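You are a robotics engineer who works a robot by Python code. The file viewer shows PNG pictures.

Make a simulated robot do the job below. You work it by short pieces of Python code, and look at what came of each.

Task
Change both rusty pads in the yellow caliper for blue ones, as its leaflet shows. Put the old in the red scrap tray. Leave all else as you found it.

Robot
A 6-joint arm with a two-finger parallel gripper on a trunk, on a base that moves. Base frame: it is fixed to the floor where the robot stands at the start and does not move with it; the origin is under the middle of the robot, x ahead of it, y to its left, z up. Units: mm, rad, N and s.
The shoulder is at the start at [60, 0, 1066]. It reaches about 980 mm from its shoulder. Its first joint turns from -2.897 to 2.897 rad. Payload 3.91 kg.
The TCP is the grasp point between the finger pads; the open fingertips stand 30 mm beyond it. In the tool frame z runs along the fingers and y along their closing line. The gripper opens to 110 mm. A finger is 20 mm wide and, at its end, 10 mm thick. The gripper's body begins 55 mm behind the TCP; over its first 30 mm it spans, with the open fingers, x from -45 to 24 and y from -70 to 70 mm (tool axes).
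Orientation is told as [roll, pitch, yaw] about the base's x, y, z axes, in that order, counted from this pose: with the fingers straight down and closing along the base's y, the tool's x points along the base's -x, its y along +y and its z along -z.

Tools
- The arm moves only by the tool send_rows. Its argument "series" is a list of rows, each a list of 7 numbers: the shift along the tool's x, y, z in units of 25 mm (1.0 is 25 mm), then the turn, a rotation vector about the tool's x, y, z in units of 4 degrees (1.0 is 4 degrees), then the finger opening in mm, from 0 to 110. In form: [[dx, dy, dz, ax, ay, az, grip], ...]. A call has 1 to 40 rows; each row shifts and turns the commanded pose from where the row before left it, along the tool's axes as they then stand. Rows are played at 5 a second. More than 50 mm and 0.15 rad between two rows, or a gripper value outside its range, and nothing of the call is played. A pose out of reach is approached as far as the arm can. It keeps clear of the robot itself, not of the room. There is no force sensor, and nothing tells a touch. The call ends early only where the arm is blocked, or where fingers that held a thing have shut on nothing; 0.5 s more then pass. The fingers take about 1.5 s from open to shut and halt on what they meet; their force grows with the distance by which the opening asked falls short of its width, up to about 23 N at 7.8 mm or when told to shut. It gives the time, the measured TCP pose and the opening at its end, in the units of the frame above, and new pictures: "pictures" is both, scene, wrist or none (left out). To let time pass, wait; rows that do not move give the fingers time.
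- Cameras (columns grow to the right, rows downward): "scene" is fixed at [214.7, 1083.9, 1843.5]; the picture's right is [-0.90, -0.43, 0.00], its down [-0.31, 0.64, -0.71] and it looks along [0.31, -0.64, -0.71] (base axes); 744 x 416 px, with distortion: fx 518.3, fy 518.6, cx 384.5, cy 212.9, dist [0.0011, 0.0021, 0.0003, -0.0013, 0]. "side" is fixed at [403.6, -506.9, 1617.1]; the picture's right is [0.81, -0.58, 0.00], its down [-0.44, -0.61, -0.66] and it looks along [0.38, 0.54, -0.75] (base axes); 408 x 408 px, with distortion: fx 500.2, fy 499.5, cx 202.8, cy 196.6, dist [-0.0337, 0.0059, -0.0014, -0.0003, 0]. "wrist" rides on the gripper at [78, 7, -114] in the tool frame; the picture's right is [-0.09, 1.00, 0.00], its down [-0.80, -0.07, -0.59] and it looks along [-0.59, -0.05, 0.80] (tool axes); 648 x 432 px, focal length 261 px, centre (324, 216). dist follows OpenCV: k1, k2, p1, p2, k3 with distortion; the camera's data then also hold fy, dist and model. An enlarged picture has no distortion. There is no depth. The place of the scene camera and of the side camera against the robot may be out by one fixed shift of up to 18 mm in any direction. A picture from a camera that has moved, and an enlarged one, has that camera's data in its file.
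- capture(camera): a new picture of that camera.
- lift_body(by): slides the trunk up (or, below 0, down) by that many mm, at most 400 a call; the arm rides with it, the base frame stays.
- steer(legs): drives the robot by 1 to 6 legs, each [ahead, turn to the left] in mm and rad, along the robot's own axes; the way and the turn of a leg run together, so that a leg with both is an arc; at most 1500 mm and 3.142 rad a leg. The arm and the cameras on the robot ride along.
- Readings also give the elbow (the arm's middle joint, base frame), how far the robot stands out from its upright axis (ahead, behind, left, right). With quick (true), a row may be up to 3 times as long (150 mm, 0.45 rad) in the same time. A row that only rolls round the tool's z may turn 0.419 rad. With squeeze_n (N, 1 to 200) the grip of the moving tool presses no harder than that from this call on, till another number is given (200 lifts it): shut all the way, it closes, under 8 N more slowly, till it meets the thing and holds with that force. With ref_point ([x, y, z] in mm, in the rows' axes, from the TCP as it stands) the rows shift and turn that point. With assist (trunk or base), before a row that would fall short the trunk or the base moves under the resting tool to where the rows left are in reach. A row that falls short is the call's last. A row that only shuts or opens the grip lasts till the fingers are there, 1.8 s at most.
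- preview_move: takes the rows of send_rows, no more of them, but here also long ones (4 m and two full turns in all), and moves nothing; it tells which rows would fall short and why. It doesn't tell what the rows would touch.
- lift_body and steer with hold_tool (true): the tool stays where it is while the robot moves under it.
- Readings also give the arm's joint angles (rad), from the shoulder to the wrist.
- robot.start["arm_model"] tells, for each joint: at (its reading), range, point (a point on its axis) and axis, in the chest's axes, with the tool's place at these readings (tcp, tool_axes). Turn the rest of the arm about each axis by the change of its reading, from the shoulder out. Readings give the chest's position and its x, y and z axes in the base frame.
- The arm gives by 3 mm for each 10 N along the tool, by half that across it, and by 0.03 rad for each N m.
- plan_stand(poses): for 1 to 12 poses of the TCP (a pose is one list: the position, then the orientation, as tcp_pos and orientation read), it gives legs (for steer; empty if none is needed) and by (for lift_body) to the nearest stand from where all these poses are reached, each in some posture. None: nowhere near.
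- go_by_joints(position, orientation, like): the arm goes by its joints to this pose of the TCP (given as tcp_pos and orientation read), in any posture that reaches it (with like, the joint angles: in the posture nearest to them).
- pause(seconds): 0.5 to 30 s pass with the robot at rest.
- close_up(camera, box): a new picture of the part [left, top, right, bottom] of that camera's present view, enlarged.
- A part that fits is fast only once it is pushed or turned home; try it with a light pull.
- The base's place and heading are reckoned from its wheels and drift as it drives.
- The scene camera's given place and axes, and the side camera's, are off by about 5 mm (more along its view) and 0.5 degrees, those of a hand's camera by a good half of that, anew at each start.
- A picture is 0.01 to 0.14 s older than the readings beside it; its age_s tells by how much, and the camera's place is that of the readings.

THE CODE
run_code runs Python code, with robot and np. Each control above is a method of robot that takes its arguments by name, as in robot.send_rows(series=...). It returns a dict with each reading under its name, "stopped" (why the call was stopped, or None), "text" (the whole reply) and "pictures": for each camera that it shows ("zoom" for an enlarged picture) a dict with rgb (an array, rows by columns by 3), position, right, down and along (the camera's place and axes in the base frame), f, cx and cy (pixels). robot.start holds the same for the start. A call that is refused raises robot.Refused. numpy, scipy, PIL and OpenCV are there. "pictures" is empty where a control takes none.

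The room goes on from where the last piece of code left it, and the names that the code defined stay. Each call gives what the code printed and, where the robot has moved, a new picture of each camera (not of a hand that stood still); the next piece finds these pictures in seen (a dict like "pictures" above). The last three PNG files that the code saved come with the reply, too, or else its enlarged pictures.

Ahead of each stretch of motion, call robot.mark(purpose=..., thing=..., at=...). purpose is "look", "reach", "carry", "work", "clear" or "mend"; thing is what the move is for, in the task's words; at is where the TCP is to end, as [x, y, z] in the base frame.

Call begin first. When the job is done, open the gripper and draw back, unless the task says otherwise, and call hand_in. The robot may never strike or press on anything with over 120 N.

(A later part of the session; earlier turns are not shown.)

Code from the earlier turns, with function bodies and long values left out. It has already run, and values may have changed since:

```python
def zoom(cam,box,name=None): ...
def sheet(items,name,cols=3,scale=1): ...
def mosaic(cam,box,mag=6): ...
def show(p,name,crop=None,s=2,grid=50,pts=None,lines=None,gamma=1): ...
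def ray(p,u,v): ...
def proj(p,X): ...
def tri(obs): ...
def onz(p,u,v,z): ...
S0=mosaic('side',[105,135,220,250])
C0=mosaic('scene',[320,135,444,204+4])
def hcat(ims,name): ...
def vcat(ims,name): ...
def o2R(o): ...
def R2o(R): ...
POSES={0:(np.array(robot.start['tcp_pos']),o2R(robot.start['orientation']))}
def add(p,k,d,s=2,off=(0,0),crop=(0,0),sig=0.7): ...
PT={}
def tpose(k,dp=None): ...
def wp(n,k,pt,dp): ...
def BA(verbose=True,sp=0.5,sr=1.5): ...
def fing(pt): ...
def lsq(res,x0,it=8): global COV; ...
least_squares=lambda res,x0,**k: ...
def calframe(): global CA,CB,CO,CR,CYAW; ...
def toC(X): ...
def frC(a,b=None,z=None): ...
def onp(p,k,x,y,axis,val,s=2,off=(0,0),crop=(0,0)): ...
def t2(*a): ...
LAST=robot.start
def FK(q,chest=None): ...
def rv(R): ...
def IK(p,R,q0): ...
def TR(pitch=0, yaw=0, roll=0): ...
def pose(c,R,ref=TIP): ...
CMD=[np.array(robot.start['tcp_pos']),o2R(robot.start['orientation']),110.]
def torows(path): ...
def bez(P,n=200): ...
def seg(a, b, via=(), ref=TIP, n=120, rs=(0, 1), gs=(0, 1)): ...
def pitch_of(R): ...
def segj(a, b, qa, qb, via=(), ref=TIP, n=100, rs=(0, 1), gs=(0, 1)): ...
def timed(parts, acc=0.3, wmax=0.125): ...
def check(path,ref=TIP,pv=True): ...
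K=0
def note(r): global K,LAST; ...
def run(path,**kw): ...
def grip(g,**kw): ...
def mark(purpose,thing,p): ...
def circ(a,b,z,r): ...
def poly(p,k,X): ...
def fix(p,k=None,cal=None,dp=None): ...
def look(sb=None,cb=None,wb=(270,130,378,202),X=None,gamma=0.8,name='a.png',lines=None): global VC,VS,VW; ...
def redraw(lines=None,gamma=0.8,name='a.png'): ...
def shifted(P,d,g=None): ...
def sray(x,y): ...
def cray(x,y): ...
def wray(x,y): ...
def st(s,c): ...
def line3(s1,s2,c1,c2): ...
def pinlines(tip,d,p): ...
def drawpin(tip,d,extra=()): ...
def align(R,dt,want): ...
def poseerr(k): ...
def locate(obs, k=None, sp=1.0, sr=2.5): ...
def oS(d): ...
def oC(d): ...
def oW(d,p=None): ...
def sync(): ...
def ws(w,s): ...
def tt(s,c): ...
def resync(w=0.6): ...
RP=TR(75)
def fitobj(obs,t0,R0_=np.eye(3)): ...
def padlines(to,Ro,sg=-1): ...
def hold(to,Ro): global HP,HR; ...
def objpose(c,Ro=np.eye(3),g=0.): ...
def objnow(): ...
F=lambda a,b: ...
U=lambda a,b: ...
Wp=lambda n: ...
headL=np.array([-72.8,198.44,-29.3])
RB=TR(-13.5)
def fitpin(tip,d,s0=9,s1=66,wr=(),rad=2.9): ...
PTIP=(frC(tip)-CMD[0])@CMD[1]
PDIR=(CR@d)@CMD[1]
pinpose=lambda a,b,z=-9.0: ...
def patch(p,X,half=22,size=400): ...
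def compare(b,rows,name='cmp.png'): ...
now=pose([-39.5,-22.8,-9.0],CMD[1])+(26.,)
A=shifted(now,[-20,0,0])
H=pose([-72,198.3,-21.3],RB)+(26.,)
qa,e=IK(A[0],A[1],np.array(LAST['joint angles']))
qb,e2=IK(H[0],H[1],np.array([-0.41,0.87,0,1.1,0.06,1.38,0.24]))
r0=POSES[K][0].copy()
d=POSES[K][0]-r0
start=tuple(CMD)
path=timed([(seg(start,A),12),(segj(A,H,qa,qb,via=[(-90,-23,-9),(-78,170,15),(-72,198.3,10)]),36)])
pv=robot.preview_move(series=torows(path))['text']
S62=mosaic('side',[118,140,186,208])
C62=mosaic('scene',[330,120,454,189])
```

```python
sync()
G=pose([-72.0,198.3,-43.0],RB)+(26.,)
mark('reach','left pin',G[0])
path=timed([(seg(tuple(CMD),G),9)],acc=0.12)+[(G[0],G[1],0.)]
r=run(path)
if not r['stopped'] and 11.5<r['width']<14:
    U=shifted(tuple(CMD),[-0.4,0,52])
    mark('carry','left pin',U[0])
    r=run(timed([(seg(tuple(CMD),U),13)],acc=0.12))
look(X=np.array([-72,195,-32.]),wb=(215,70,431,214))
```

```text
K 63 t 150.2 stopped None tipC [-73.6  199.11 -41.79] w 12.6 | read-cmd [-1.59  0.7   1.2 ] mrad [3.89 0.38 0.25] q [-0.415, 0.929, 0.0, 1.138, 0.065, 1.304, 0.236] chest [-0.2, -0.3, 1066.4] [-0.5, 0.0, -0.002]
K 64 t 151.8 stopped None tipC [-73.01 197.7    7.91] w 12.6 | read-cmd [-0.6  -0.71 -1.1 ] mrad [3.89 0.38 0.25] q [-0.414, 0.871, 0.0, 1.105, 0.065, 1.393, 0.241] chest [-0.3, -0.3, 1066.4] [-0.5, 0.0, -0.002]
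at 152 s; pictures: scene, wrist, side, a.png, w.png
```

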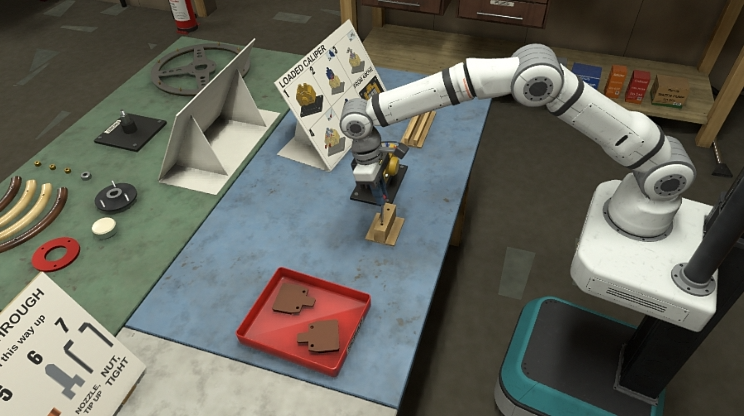

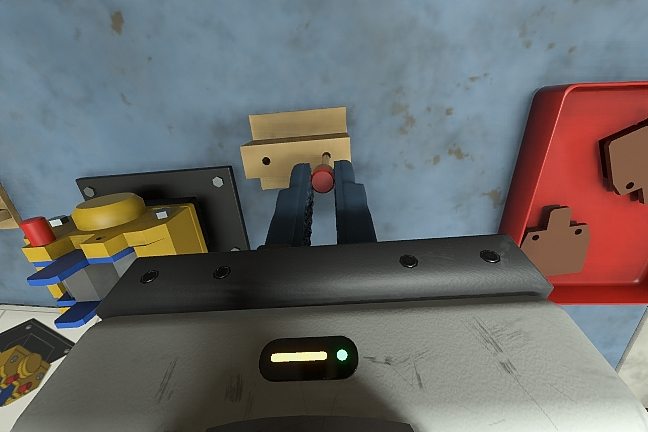

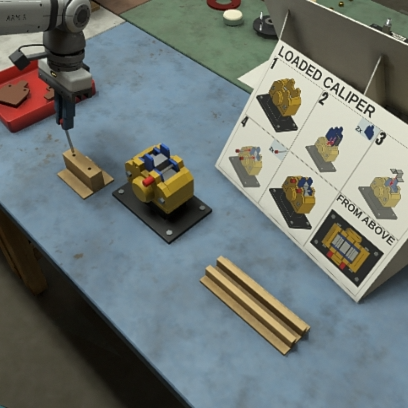

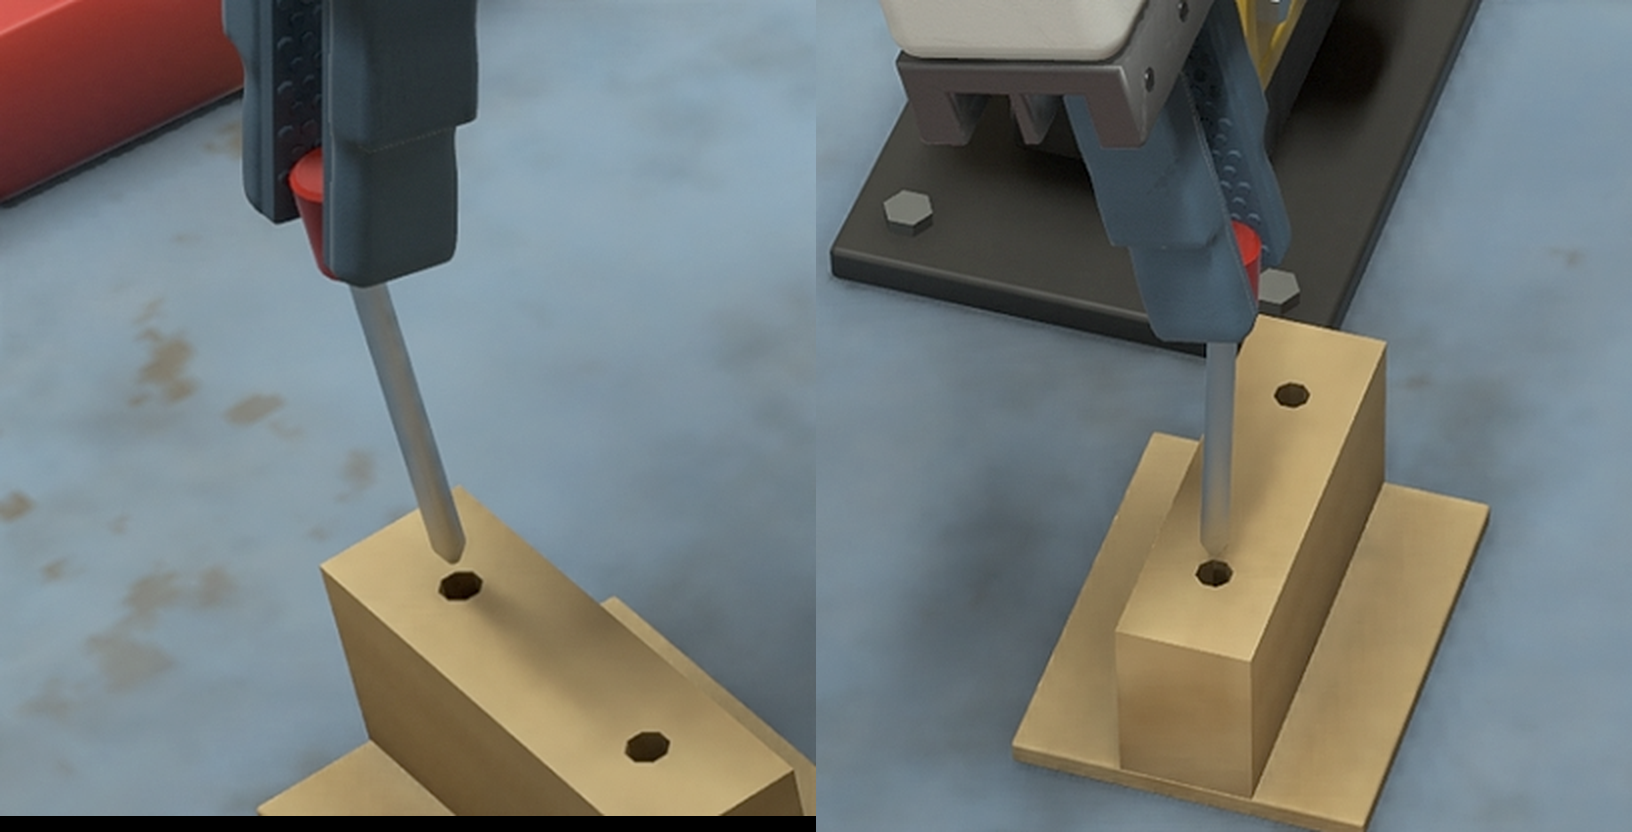

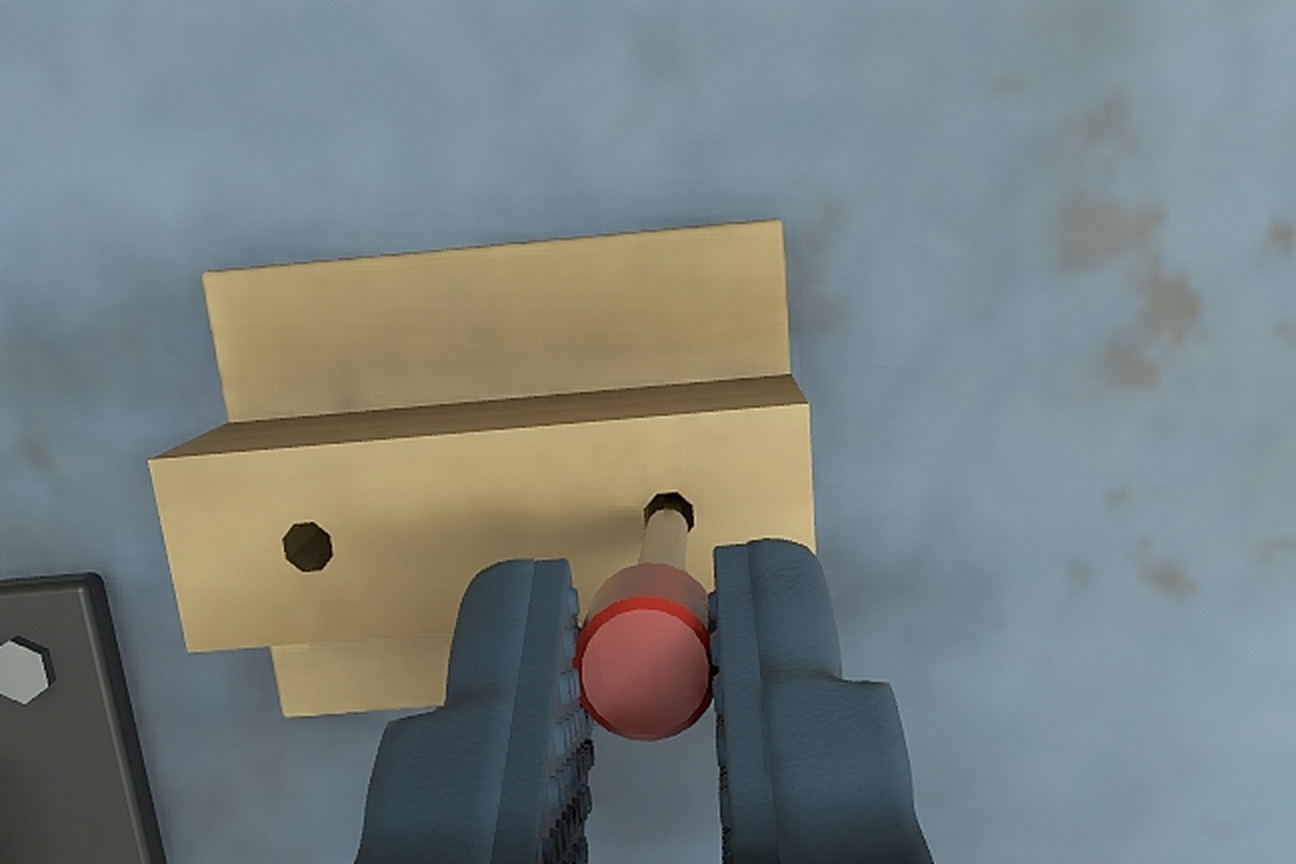

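```python
locate(oW({'Knr':(148,460),'Knl':(808,403),'Kfr':(188,652),'hR':(308,546.5),'KBnl':(791,374),'KBnr':(230,422)})+oS({'T+tp':(277,224)}))
t,R=tpose(K)
tip,e=st((454,561),(1215,559)); print(tip,e)
dline=line3((446,535),(368,290),(1215.5,535),(1222,345)); print(dline)
PT_R,PD_R=PTIP.copy(),PDIR.copy()
pt=R.T@(frC(tip)-t); pd=R.T@(CR@dline); print(pt,pd*1000,PT_R,PD_R*1000)
```

```text
res [-0.4 -0.4  0.4 -0.4  0.3  0.1  0.2 -0.2  0.1 -0.3 -0.5  0.9 -0.6  0.1] 
tip [-73.28 197.3    8.16] true-cmd (array([-0.88, -1.  , -0.84]), array([3.44, 1.36, 1.18])) true-read [-0.24 -0.38  0.25]
[-70.39 198.58 -71.75] 0.42
[ 0.04 -0.01 -1.  ]
[-21.57   1.01 107.  ] [-271.76   -8.88  962.32] [-20.38  -0.21 106.57] [-256.74   -1.91  966.48]
at 152 s; pictures: none, as the robot has not moved
```

```python
o,d=ray(*wray(668.5,528)); o=R.T@(o-t); d=R.T@d; X=o+d*(102.5-o[2])/d[2]; print('shoulder',X)
o,d=ray(*wray(645,672)); o=R.T@(o-t); d=R.T@d; X2=o+d*(17.5-o[2])/d[2]; print('head end',X2,(X-X2)/np.linalg.norm(X-X2)*1000)
PTIP=np.array([-21.5,0.5,107.0]); PDIR=np.array([-0.270,0.005,0.963]); PDIR/=np.linalg.norm(PDIR)
RI=align(RP,PDIR,[1,0,0])
sync()
a=tuple(CMD); b=pinpose(-41,23.1)
qa,e=IK(a[0],a[1],np.array(LAST['joint angles'])); qb,e2=IK(b[0],b[1],np.array([-0.168,0.634,0,2.42,0.017,-1.22,0])); print(qa,e,qb,e2)
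path=timed([(segj(a,b,qa,qb,via=[toC(PT['hL'])+[0,0,40],(-75,190,-15),(-85,23,-3)],ref=PTIP,rs=(0.04,0.97)),32)],acc=0.22,wmax=0.11)
check(path,PTIP)
```

```text
shoulder [-20.42   0.42 102.5 ]
head end [ 3.4  -0.11 17.5 ] [-269.86    5.96  962.88]
[-0.41  0.88  0.    1.1   0.06  1.4   0.24] 3.4767545267477054e-13 [-0.17  0.63  0.    2.43  0.02 -1.22 -0.  ] 3.245717566411377e-13
[-70. 198. -68.] -14 0 [-0.41  0.87  0.    1.09  0.06  1.4   0.24] 0.0
[-71. 198. -64.] -12 0 [-0.41  0.83  0.    1.15  0.06  1.35  0.24] 0.0
[-71. 197. -59.] -8 0 [-0.41  0.77  0.    1.25  0.06  1.25  0.23] 0.0
[-71. 195. -52.] -3 0 [-0.41  0.69  0.    1.39  0.06  1.11  0.21] 0.0
[-72. 191. -45.] 3 0 [-0.41  0.6   0.    1.53  0.06  0.95  0.2 ] 0.0
[-72. 184. -39.] 9 0 [-0.4   0.52  0.    1.66  0.05  0.78  0.18] 0.0
[-73. 174. -33.] 15 0 [-0.39  0.45  0.    1.79  0.05  0.62  0.16] 0.0
[-74. 162. -27.] 21 0 [-0.38  0.39  0.    1.91  0.05  0.45  0.14] 0.0
[-74. 147. -23.] 27 0 [-0.36  0.35  0.    2.03  0.04  0.28  0.13] 0.0
[-74. 130. -18.] 34 0 [-0.34  0.31  0.    2.13  0.04  0.1   0.11] 0.0
[-73. 111. -15.] 40 0 [-0.31  0.3   0.    2.23  0.04 -0.08  0.09] 0.0
[-72.  92. -12.] 46 0 [-0.28  0.3   0.    2.31  0.03 -0.27  0.08] 0.0
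[-69.  73. -10.] 52 0 [-0.25  0.33  0.    2.38  0.03 -0.47  0.06] 0.0
[-65.  55.  -8.] 58 0 [-0.22  0.38  0.    2.42  0.03 -0.67  0.04] 0.0
[-60.  40.  -8.] 64 0 [-0.2   0.45  0.    2.45  0.03 -0.88  0.03] 0.0
[-54.  30.  -8.] 69 0 [-0.18  0.53  0.    2.46  0.02 -1.05  0.01] 0.0
[-49.  26.  -8.] 72 0 [-0.17  0.59  0.    2.45  0.02 -1.16  0.  ] 0.0
[-45.  24.  -8.] 74 0 [-0.17  0.63  0.    2.44  0.02 -1.22 -0.  ] 0.0
[-41.  23.  -9.] 74 0 [-0.17  0.63  0.    2.43  0.02 -1.22 -0.  ] 0.0
every row is in reach
at 152 s; pictures: scene, wrist, side
```

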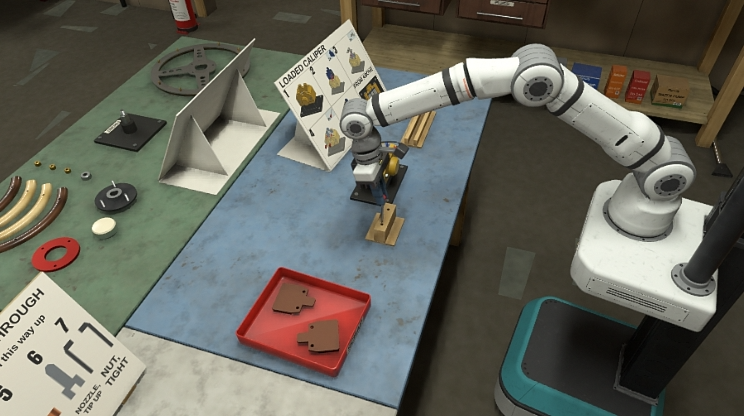

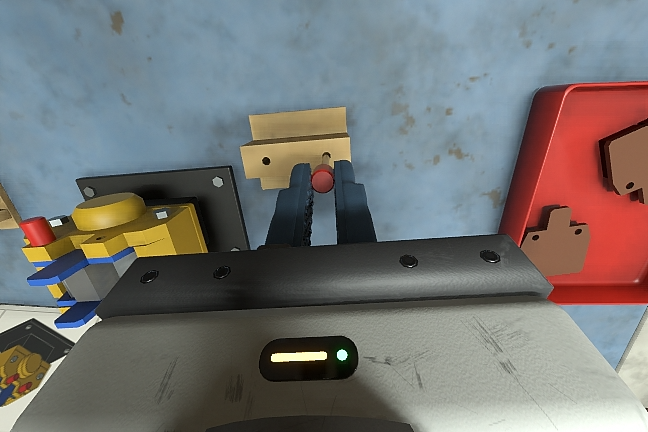

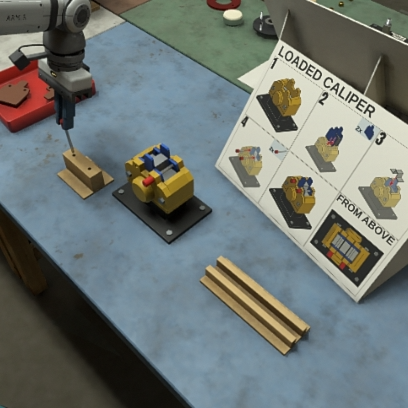

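```python
mark('carry','left pin',b[0])
r=run(path)
look(X=np.array([-68,23,-9.]),wb=(225,100,405,220))
```

```text
K 65 t 156.1 stopped None tipC [-120.65   21.56   -9.48] w 12.6 | read-cmd [ 0.28 -1.48 -0.61] mrad [ 1.9  -1.57  0.92] q [-0.162, 0.63, 0.0, 2.431, 0.012, -1.216, 0.0] chest [-0.3, -0.2, 1066.4] [-0.5, 0.0, -0.002]
at 156 s; pictures: scene, wrist, side, a.png, w.png
```

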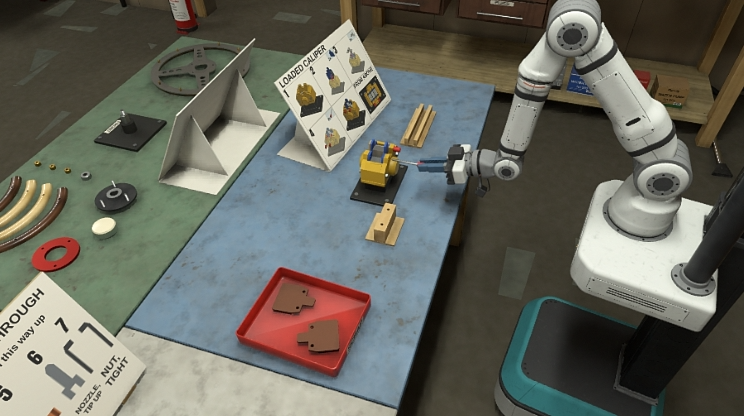

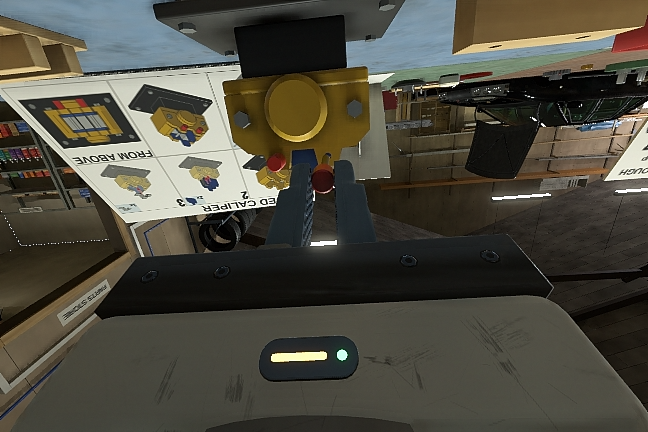

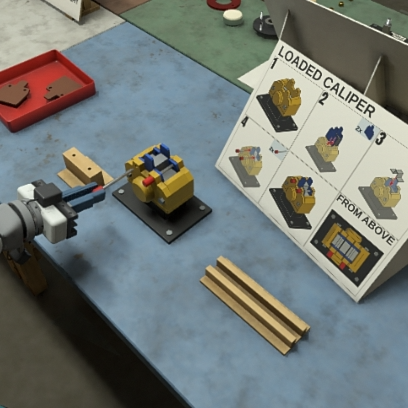

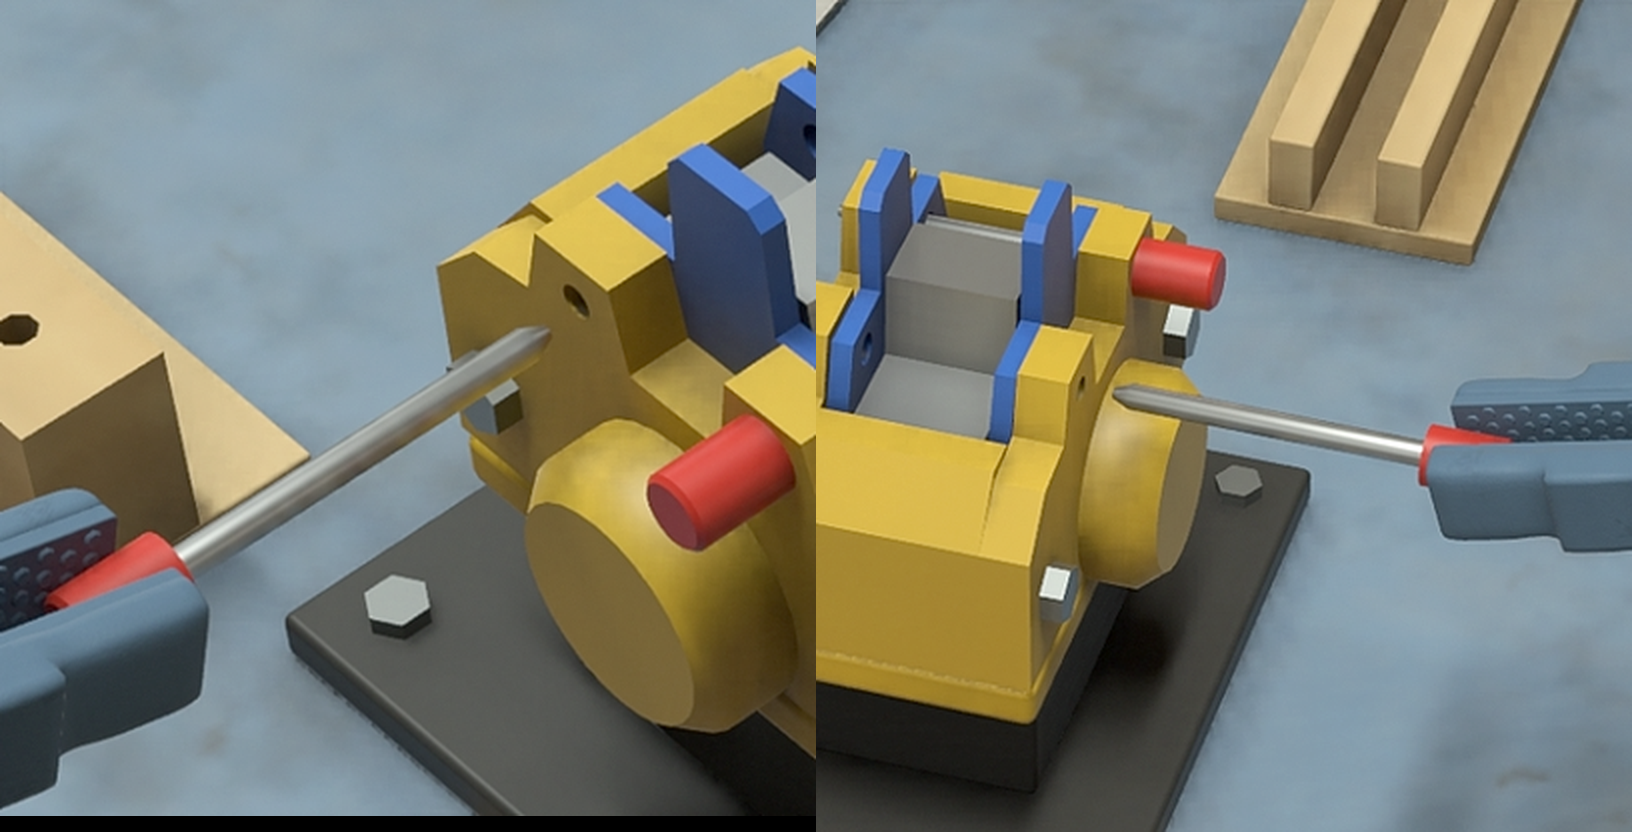

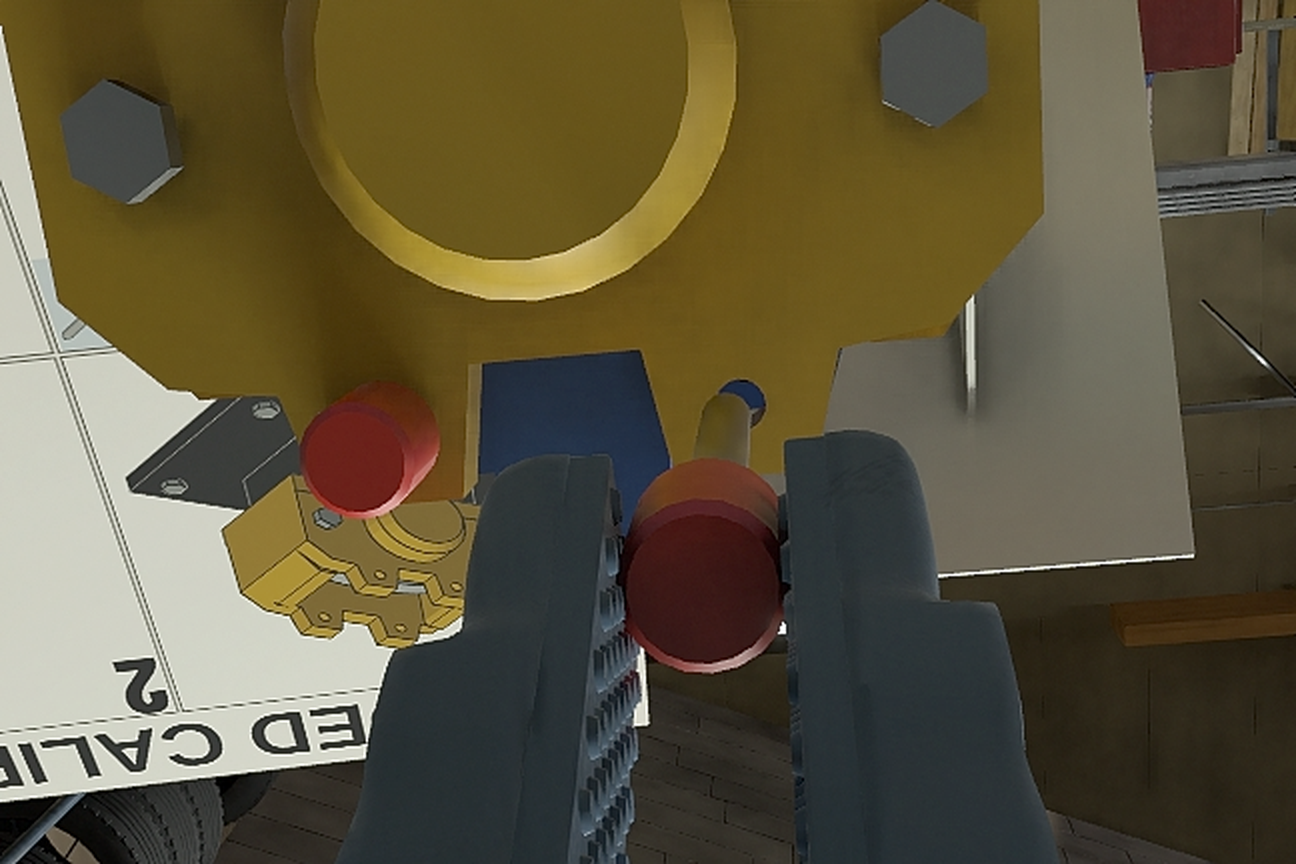

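```python
locate(oW({'WsR':(58,300),'WsL':(1044,212),'NRnl':(463,498)})+oS({'T+tm':(117,518)})+oC({'T-tm':(1451,406)}))
t,R=tpose(K); print('pin tip',toC(t+R@PTIP),'dir',(R@PDIR)@CR*1000)
print('stereo tip',st((550,333),(1113,392)),'hole',st((575.5,300.5),(1081.5,385)))
tp,dd=fitpin(toC(t+R@PTIP),(R@PDIR)@CR,wr=[(750,425),(698,430)]); print(tp,dd*1000)
print('wrist: hole',onp(VW,K,742.5,402.5,0,-34.5),'shoulder',onp(VW,K,725.5,417,0,-45.5))
print(R.T@(frC(tp)-t),R.T@(CR@dd)*1000)
```

```text
res [ 0.1  0.4 -0.   0.8  0.7 -0.5 -0.4 -1.4  0.  -0.2] 
tip [-120.85   21.7    -9.46] true-cmd (array([ 0.09, -1.3 , -0.55]), array([ 2.19, -3.76,  3.19])) true-read [-0.22  0.08 -0.05]
pin tip [-40.91  22.06  -9.25] dir [999.99   3.19   3.76]
stereo tip (array([-41.57,  21.16,  -9.58]), 0.01) hole (array([-34.77,  22.73,  -8.07]), 0.16)
pin -40.909155767439806 [21.43 -9.51 -4.08  0.19  2.92] 95 0.5131341573793284 [ 1.32 -0.08]
[-40.91  21.43  -9.51] [999.99  -4.08   0.19]
wrist: hole [-34.5   23.35  -9.16] shoulder [-45.5   21.43  -9.19]
[-21.25  -0.13 107.07] [-266.53   -2.27  963.82]
at 156 s; pictures: none, as the robot has not moved
```

```python
PTIP=R.T@(frC([-41.2,21.42,-9.4])-t); PDIR=np.array([-0.268,0.0,0.9634]); PDIR/=np.linalg.norm(PDIR)
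RI=align(RP,PDIR,[1,0,0]); sync()
B=pinpose(-32.5,23.1,-9.0)
mark('carry','left pin',B[0])
path=timed([(seg(tuple(CMD),B,via=[(-38,23.1,-9)],ref=PTIP),3)],acc=0.04)
r=run(path)
look(X=np.array([-62,23,-9.]),wb=(225,100,405,220))
```

```text
K 66 t 157.5 stopped None tipC [-112.36   24.25   -7.21] w 12.6 | read-cmd [-0.19  1.09  1.76] mrad [ 1.62  1.47 -3.04] q [-0.168, 0.632, 0.0, 2.407, 0.019, -1.194, 0.0] chest [-0.3, -0.3, 1066.4] [-0.5, 0.0, -0.002]
at 158 s; pictures: scene, wrist, side, a.png, w.png
```

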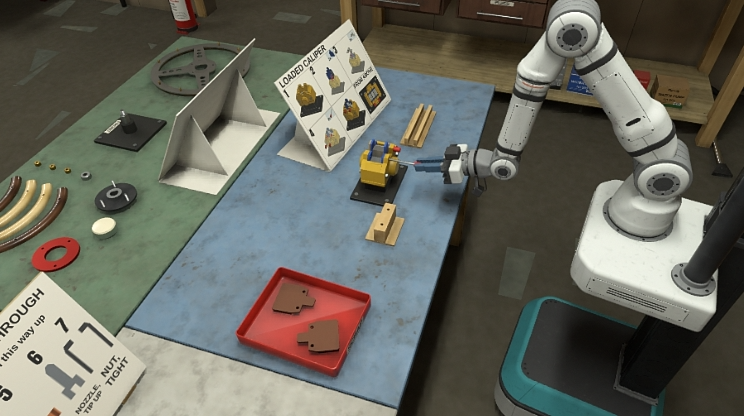

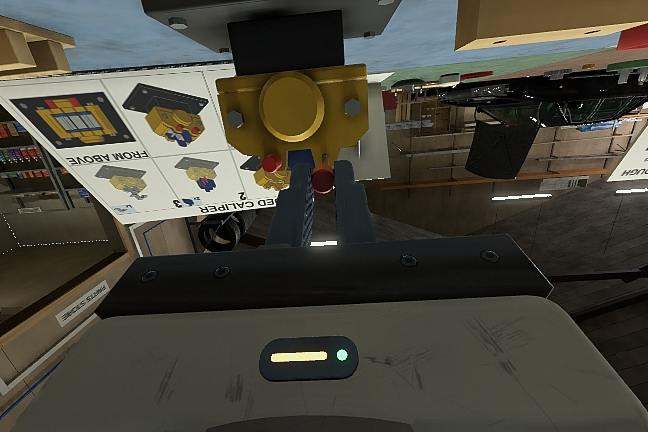

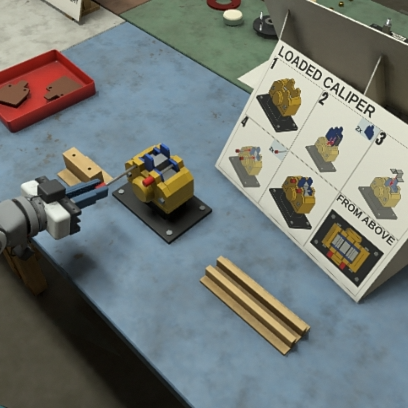

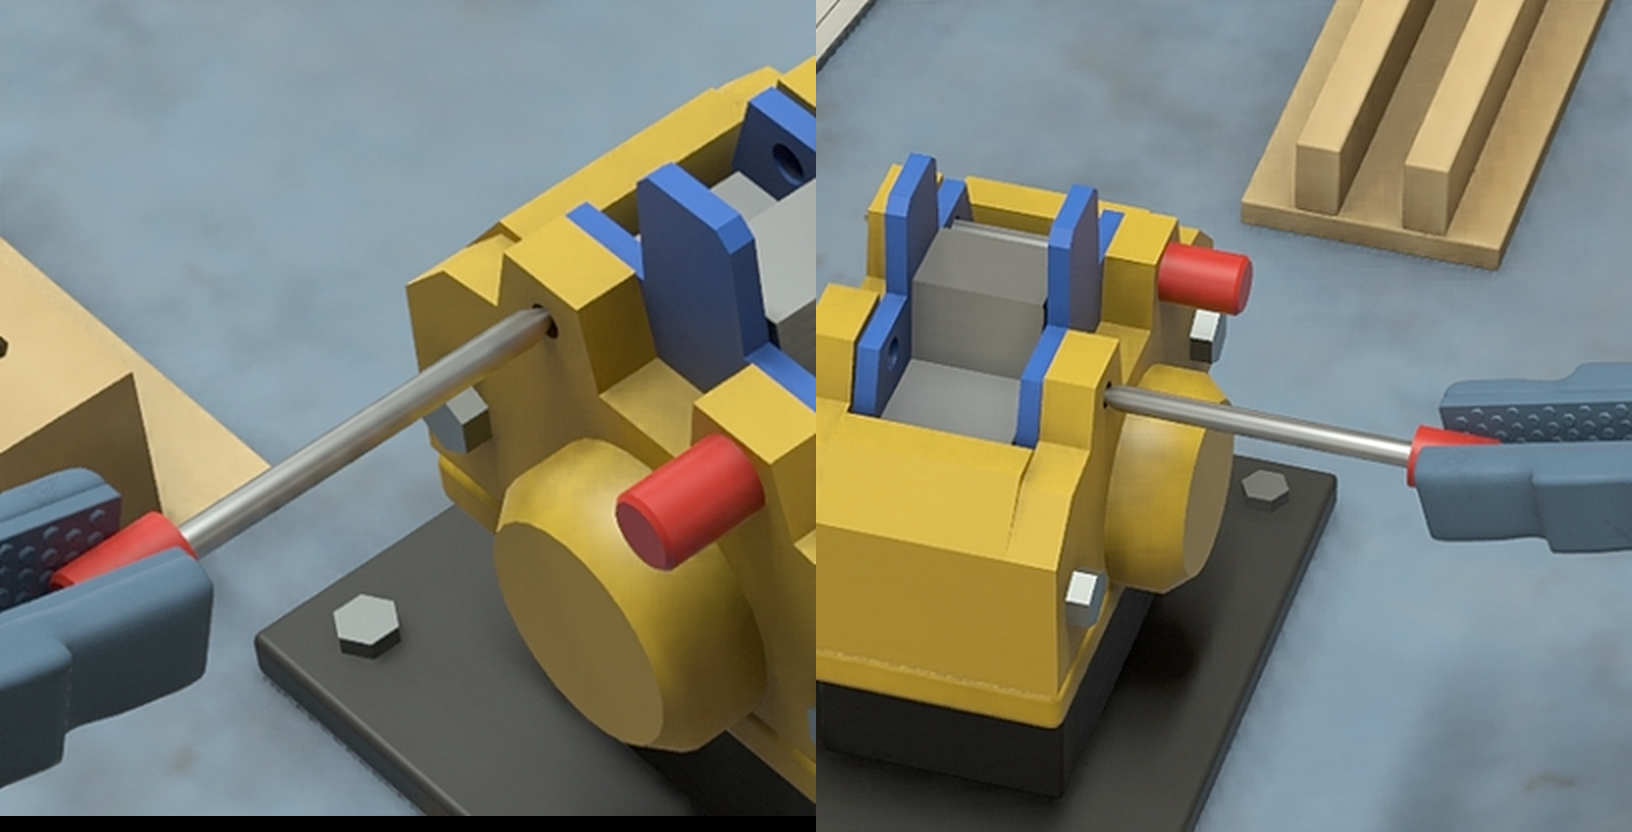

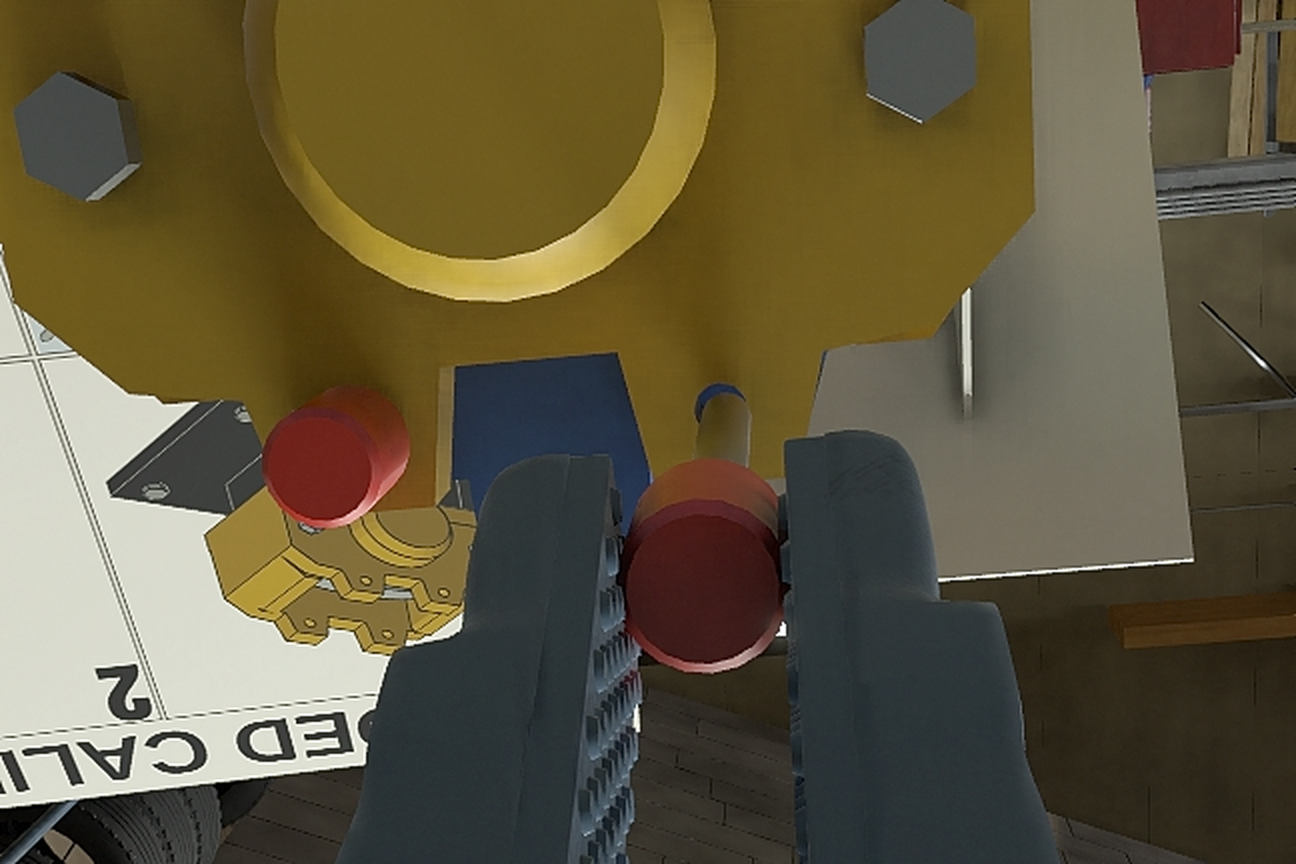

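```python
locate(oW({'WsR':(12,301),'WsL':(1035,211),'NRnl':(433,507)})+oS({'T+tm':(121,497)})+oC({'T-tm':(1440,408)}))
t,R=tpose(K); tipn=toC(t+R@PTIP); print('pin tip',tipn,'dir',(R@PDIR)@CR*1000)
assert abs(tipn[1]-23.8)<0.8 and abs(tipn[2]+8.6)<0.8
sync()
A=pinpose(-32,23.15,-9.0); M=pinpose(-26,23.15); B=pinpose(8,23.15,-9.0)
mark('work','left pin',B[0])
path=timed([(seg(tuple(CMD),A),1.2),(seg(A,M),2.5),(seg(M,B),5)],acc=0.05)
r=run(path)
look(X=np.array([-32,23,-9.]),wb=(195,110,411,254))
```

```text
res [ 0.9  0.5 -1.1  0.8  0.9 -1.  -0.4 -1.4 -0.9 -0.6] 
tip [-112.49   23.98   -8.58] true-cmd (array([-0.34,  0.75,  0.35]), array([ 1.28, -0.45, -0.58])) true-read [-0.15 -0.34 -1.42]
pin tip [-32.84  23.8   -8.62] dir [1000.     -0.58    0.45]
K 67 t 160.4 stopped None tipC [-74.7   23.97  -9.19] w 12.6 | read-cmd [-3.    0.7  -0.14] mrad [ 1.36  4.47 -1.01] q [-0.162, 0.663, 0.0, 2.293, 0.01, -1.108, 0.0] chest [-1.1, 0.2, 1065.7] [-0.5, 0.0, -0.002]
at 160 s; pictures: scene, wrist, side, a.png, w.png
```

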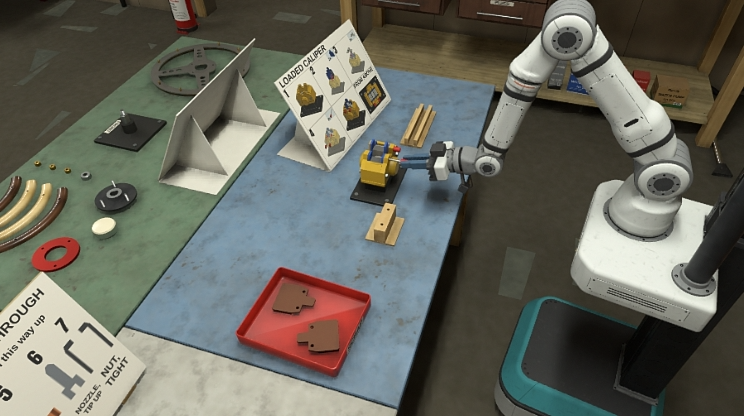

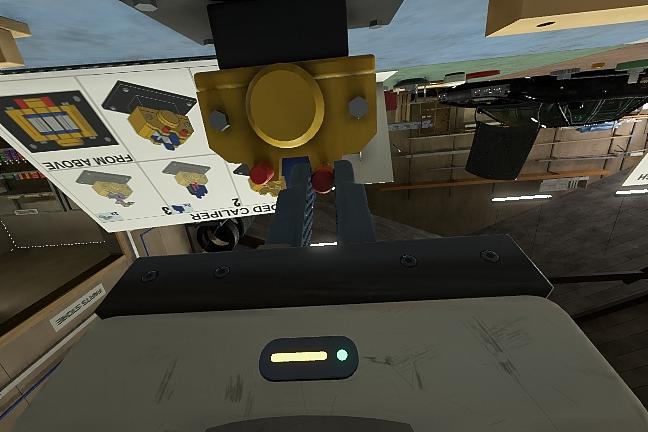

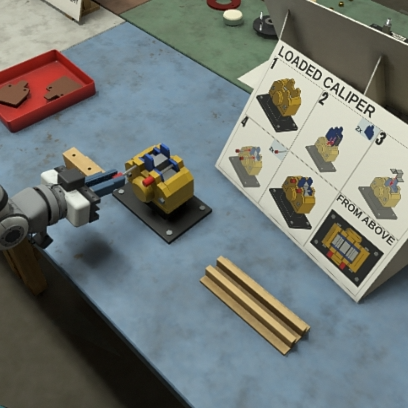

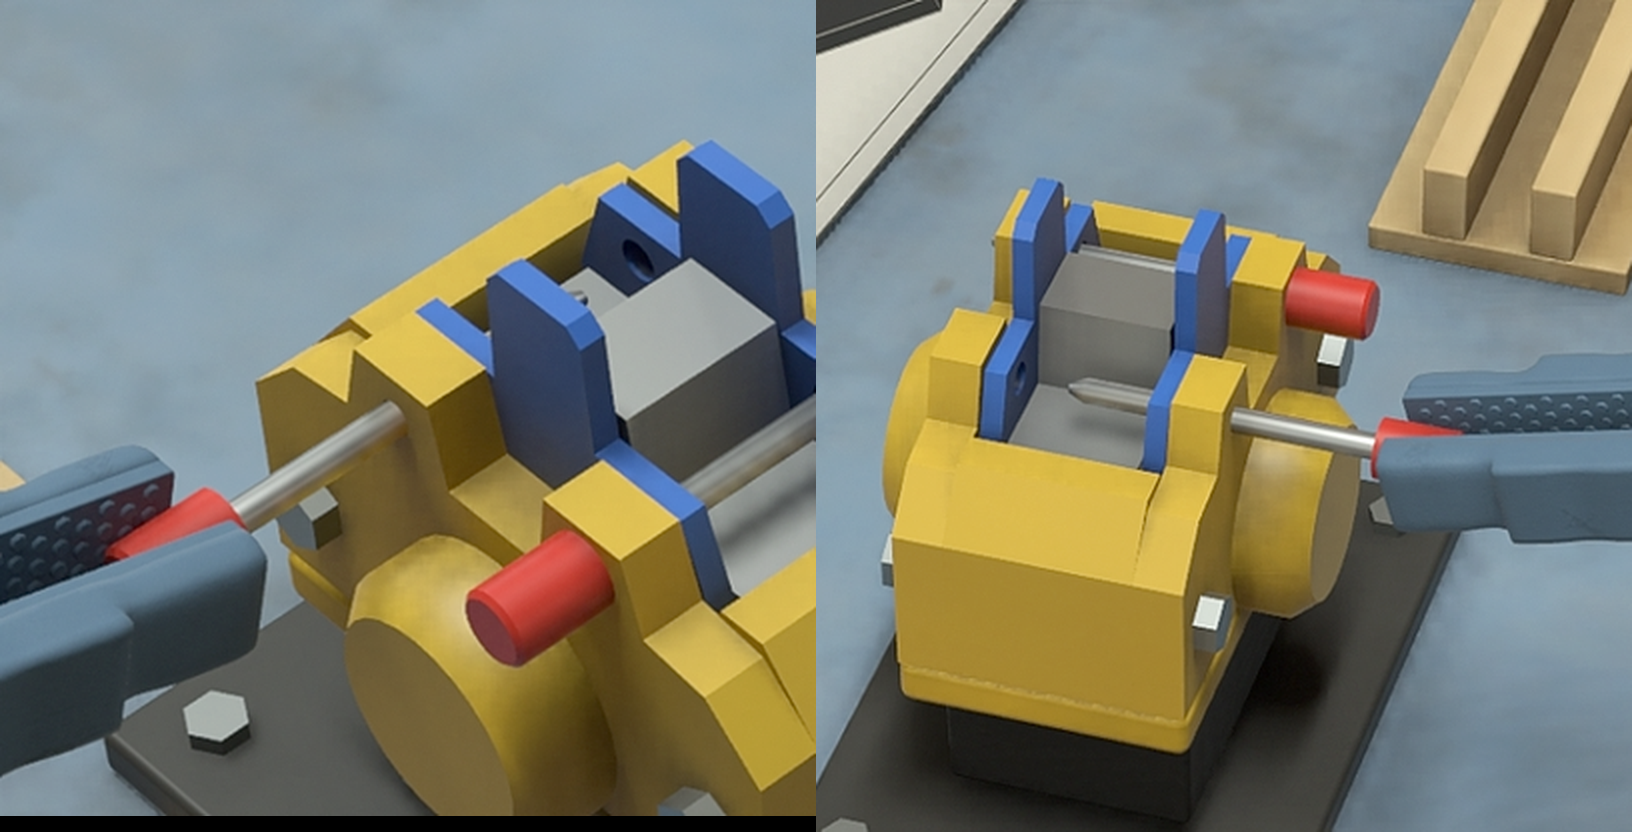

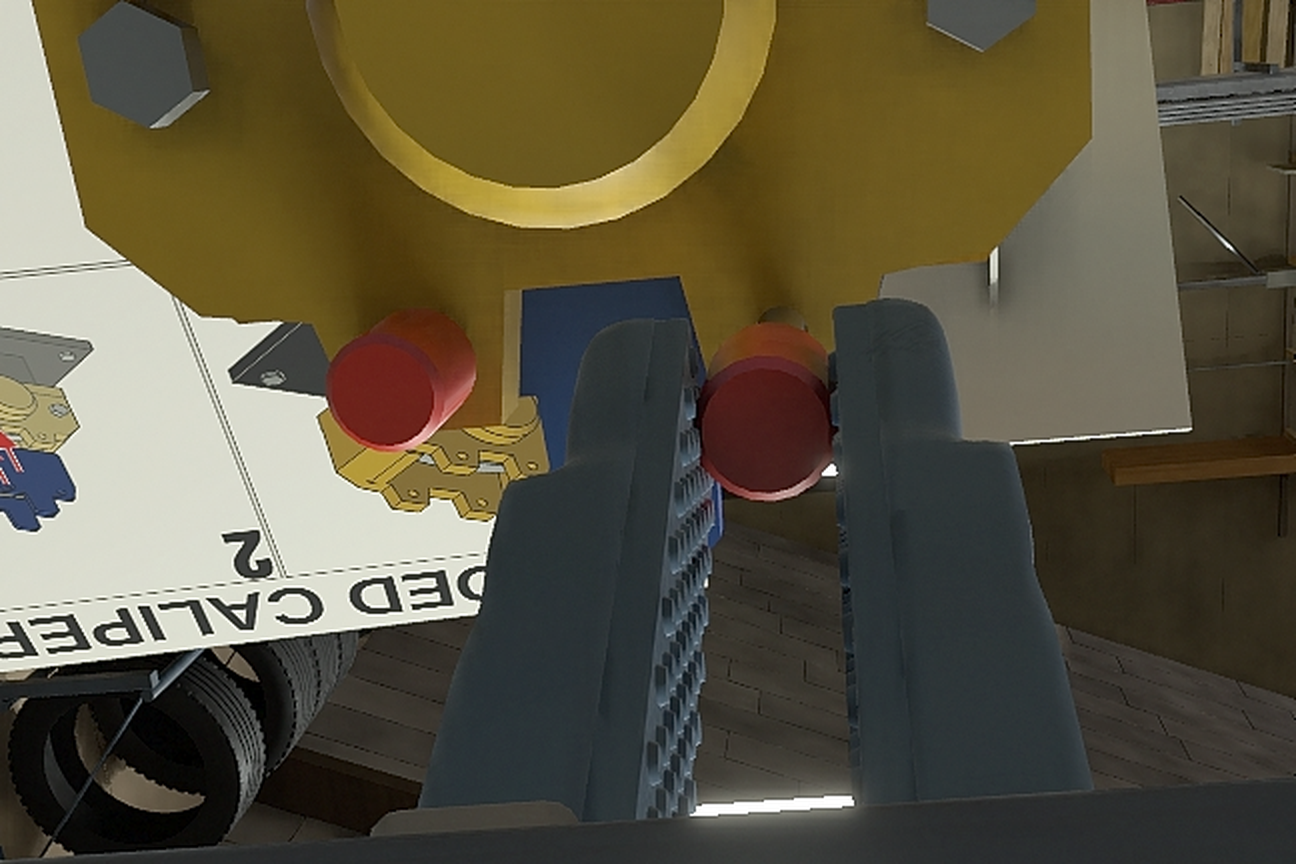

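```python
locate(oW({'WsR':(85,227),'WsL':(1092,138),'NRnl':(502,425)})+oS({'T+tm':(174,473)})+oC({'T-tm':(1403,399)}))
t,R=tpose(K); print('pin tip',toC(t+R@PTIP),'dir',(R@PDIR)@CR*1000)
tipn,e=st((586,296),(1069,388)); print(tipn,e)
err=poseerr(K)[0]
assert abs(tipn[1]-23)<1.2 and abs(tipn[2]+8.8)<1.2
CMD[0]=CMD[0]+CR@np.array([0,0.5*err[1],0.5*err[2]])
M=pinpose(35,23.1); B=pinpose(45,23.1)
mark('work','left pin',pinpose(39.5,23.1)[0])
path=timed([(seg(tuple(CMD),M),4),(seg(M,B),2.5)],acc=0.05)
r=run(path)
look(X=np.array([-15,23,-9.]),wb=(195,110,411,254))
compare(23,[(S0,C0),(VS,VC)])
```

```text
res [ 0.9 -0.  -0.5  0.6 -0.1 -0.2  0.  -0.8 -0.2 -0.1] 
tip [-74.54  22.94  -9.09] true-cmd (array([-2.88, -0.35, -0.17]), array([ 2.05,  3.5 , -0.1 ])) true-read [ 0.15 -1.06  0.07]
pin tip [ 5.12 22.79 -9.45] dir [999.99  -0.09  -3.5 ]
[ 4.79 23.17 -9.15] 0.21
K 68 t 163.3 stopped None tipC [-39.02  23.17  -9.38] w 12.6 | read-cmd [-4.3   0.01 -0.24] mrad [ 1.66  7.47 -3.05] q [-0.162, 0.693, 0.0, 2.189, 0.012, -1.033, -0.002] chest [-1.5, 0.2, 1065.7] [-0.5, 0.0, -0.002]
at 163 s; pictures: scene, wrist, side, a.png, w.png, cmp.png
```

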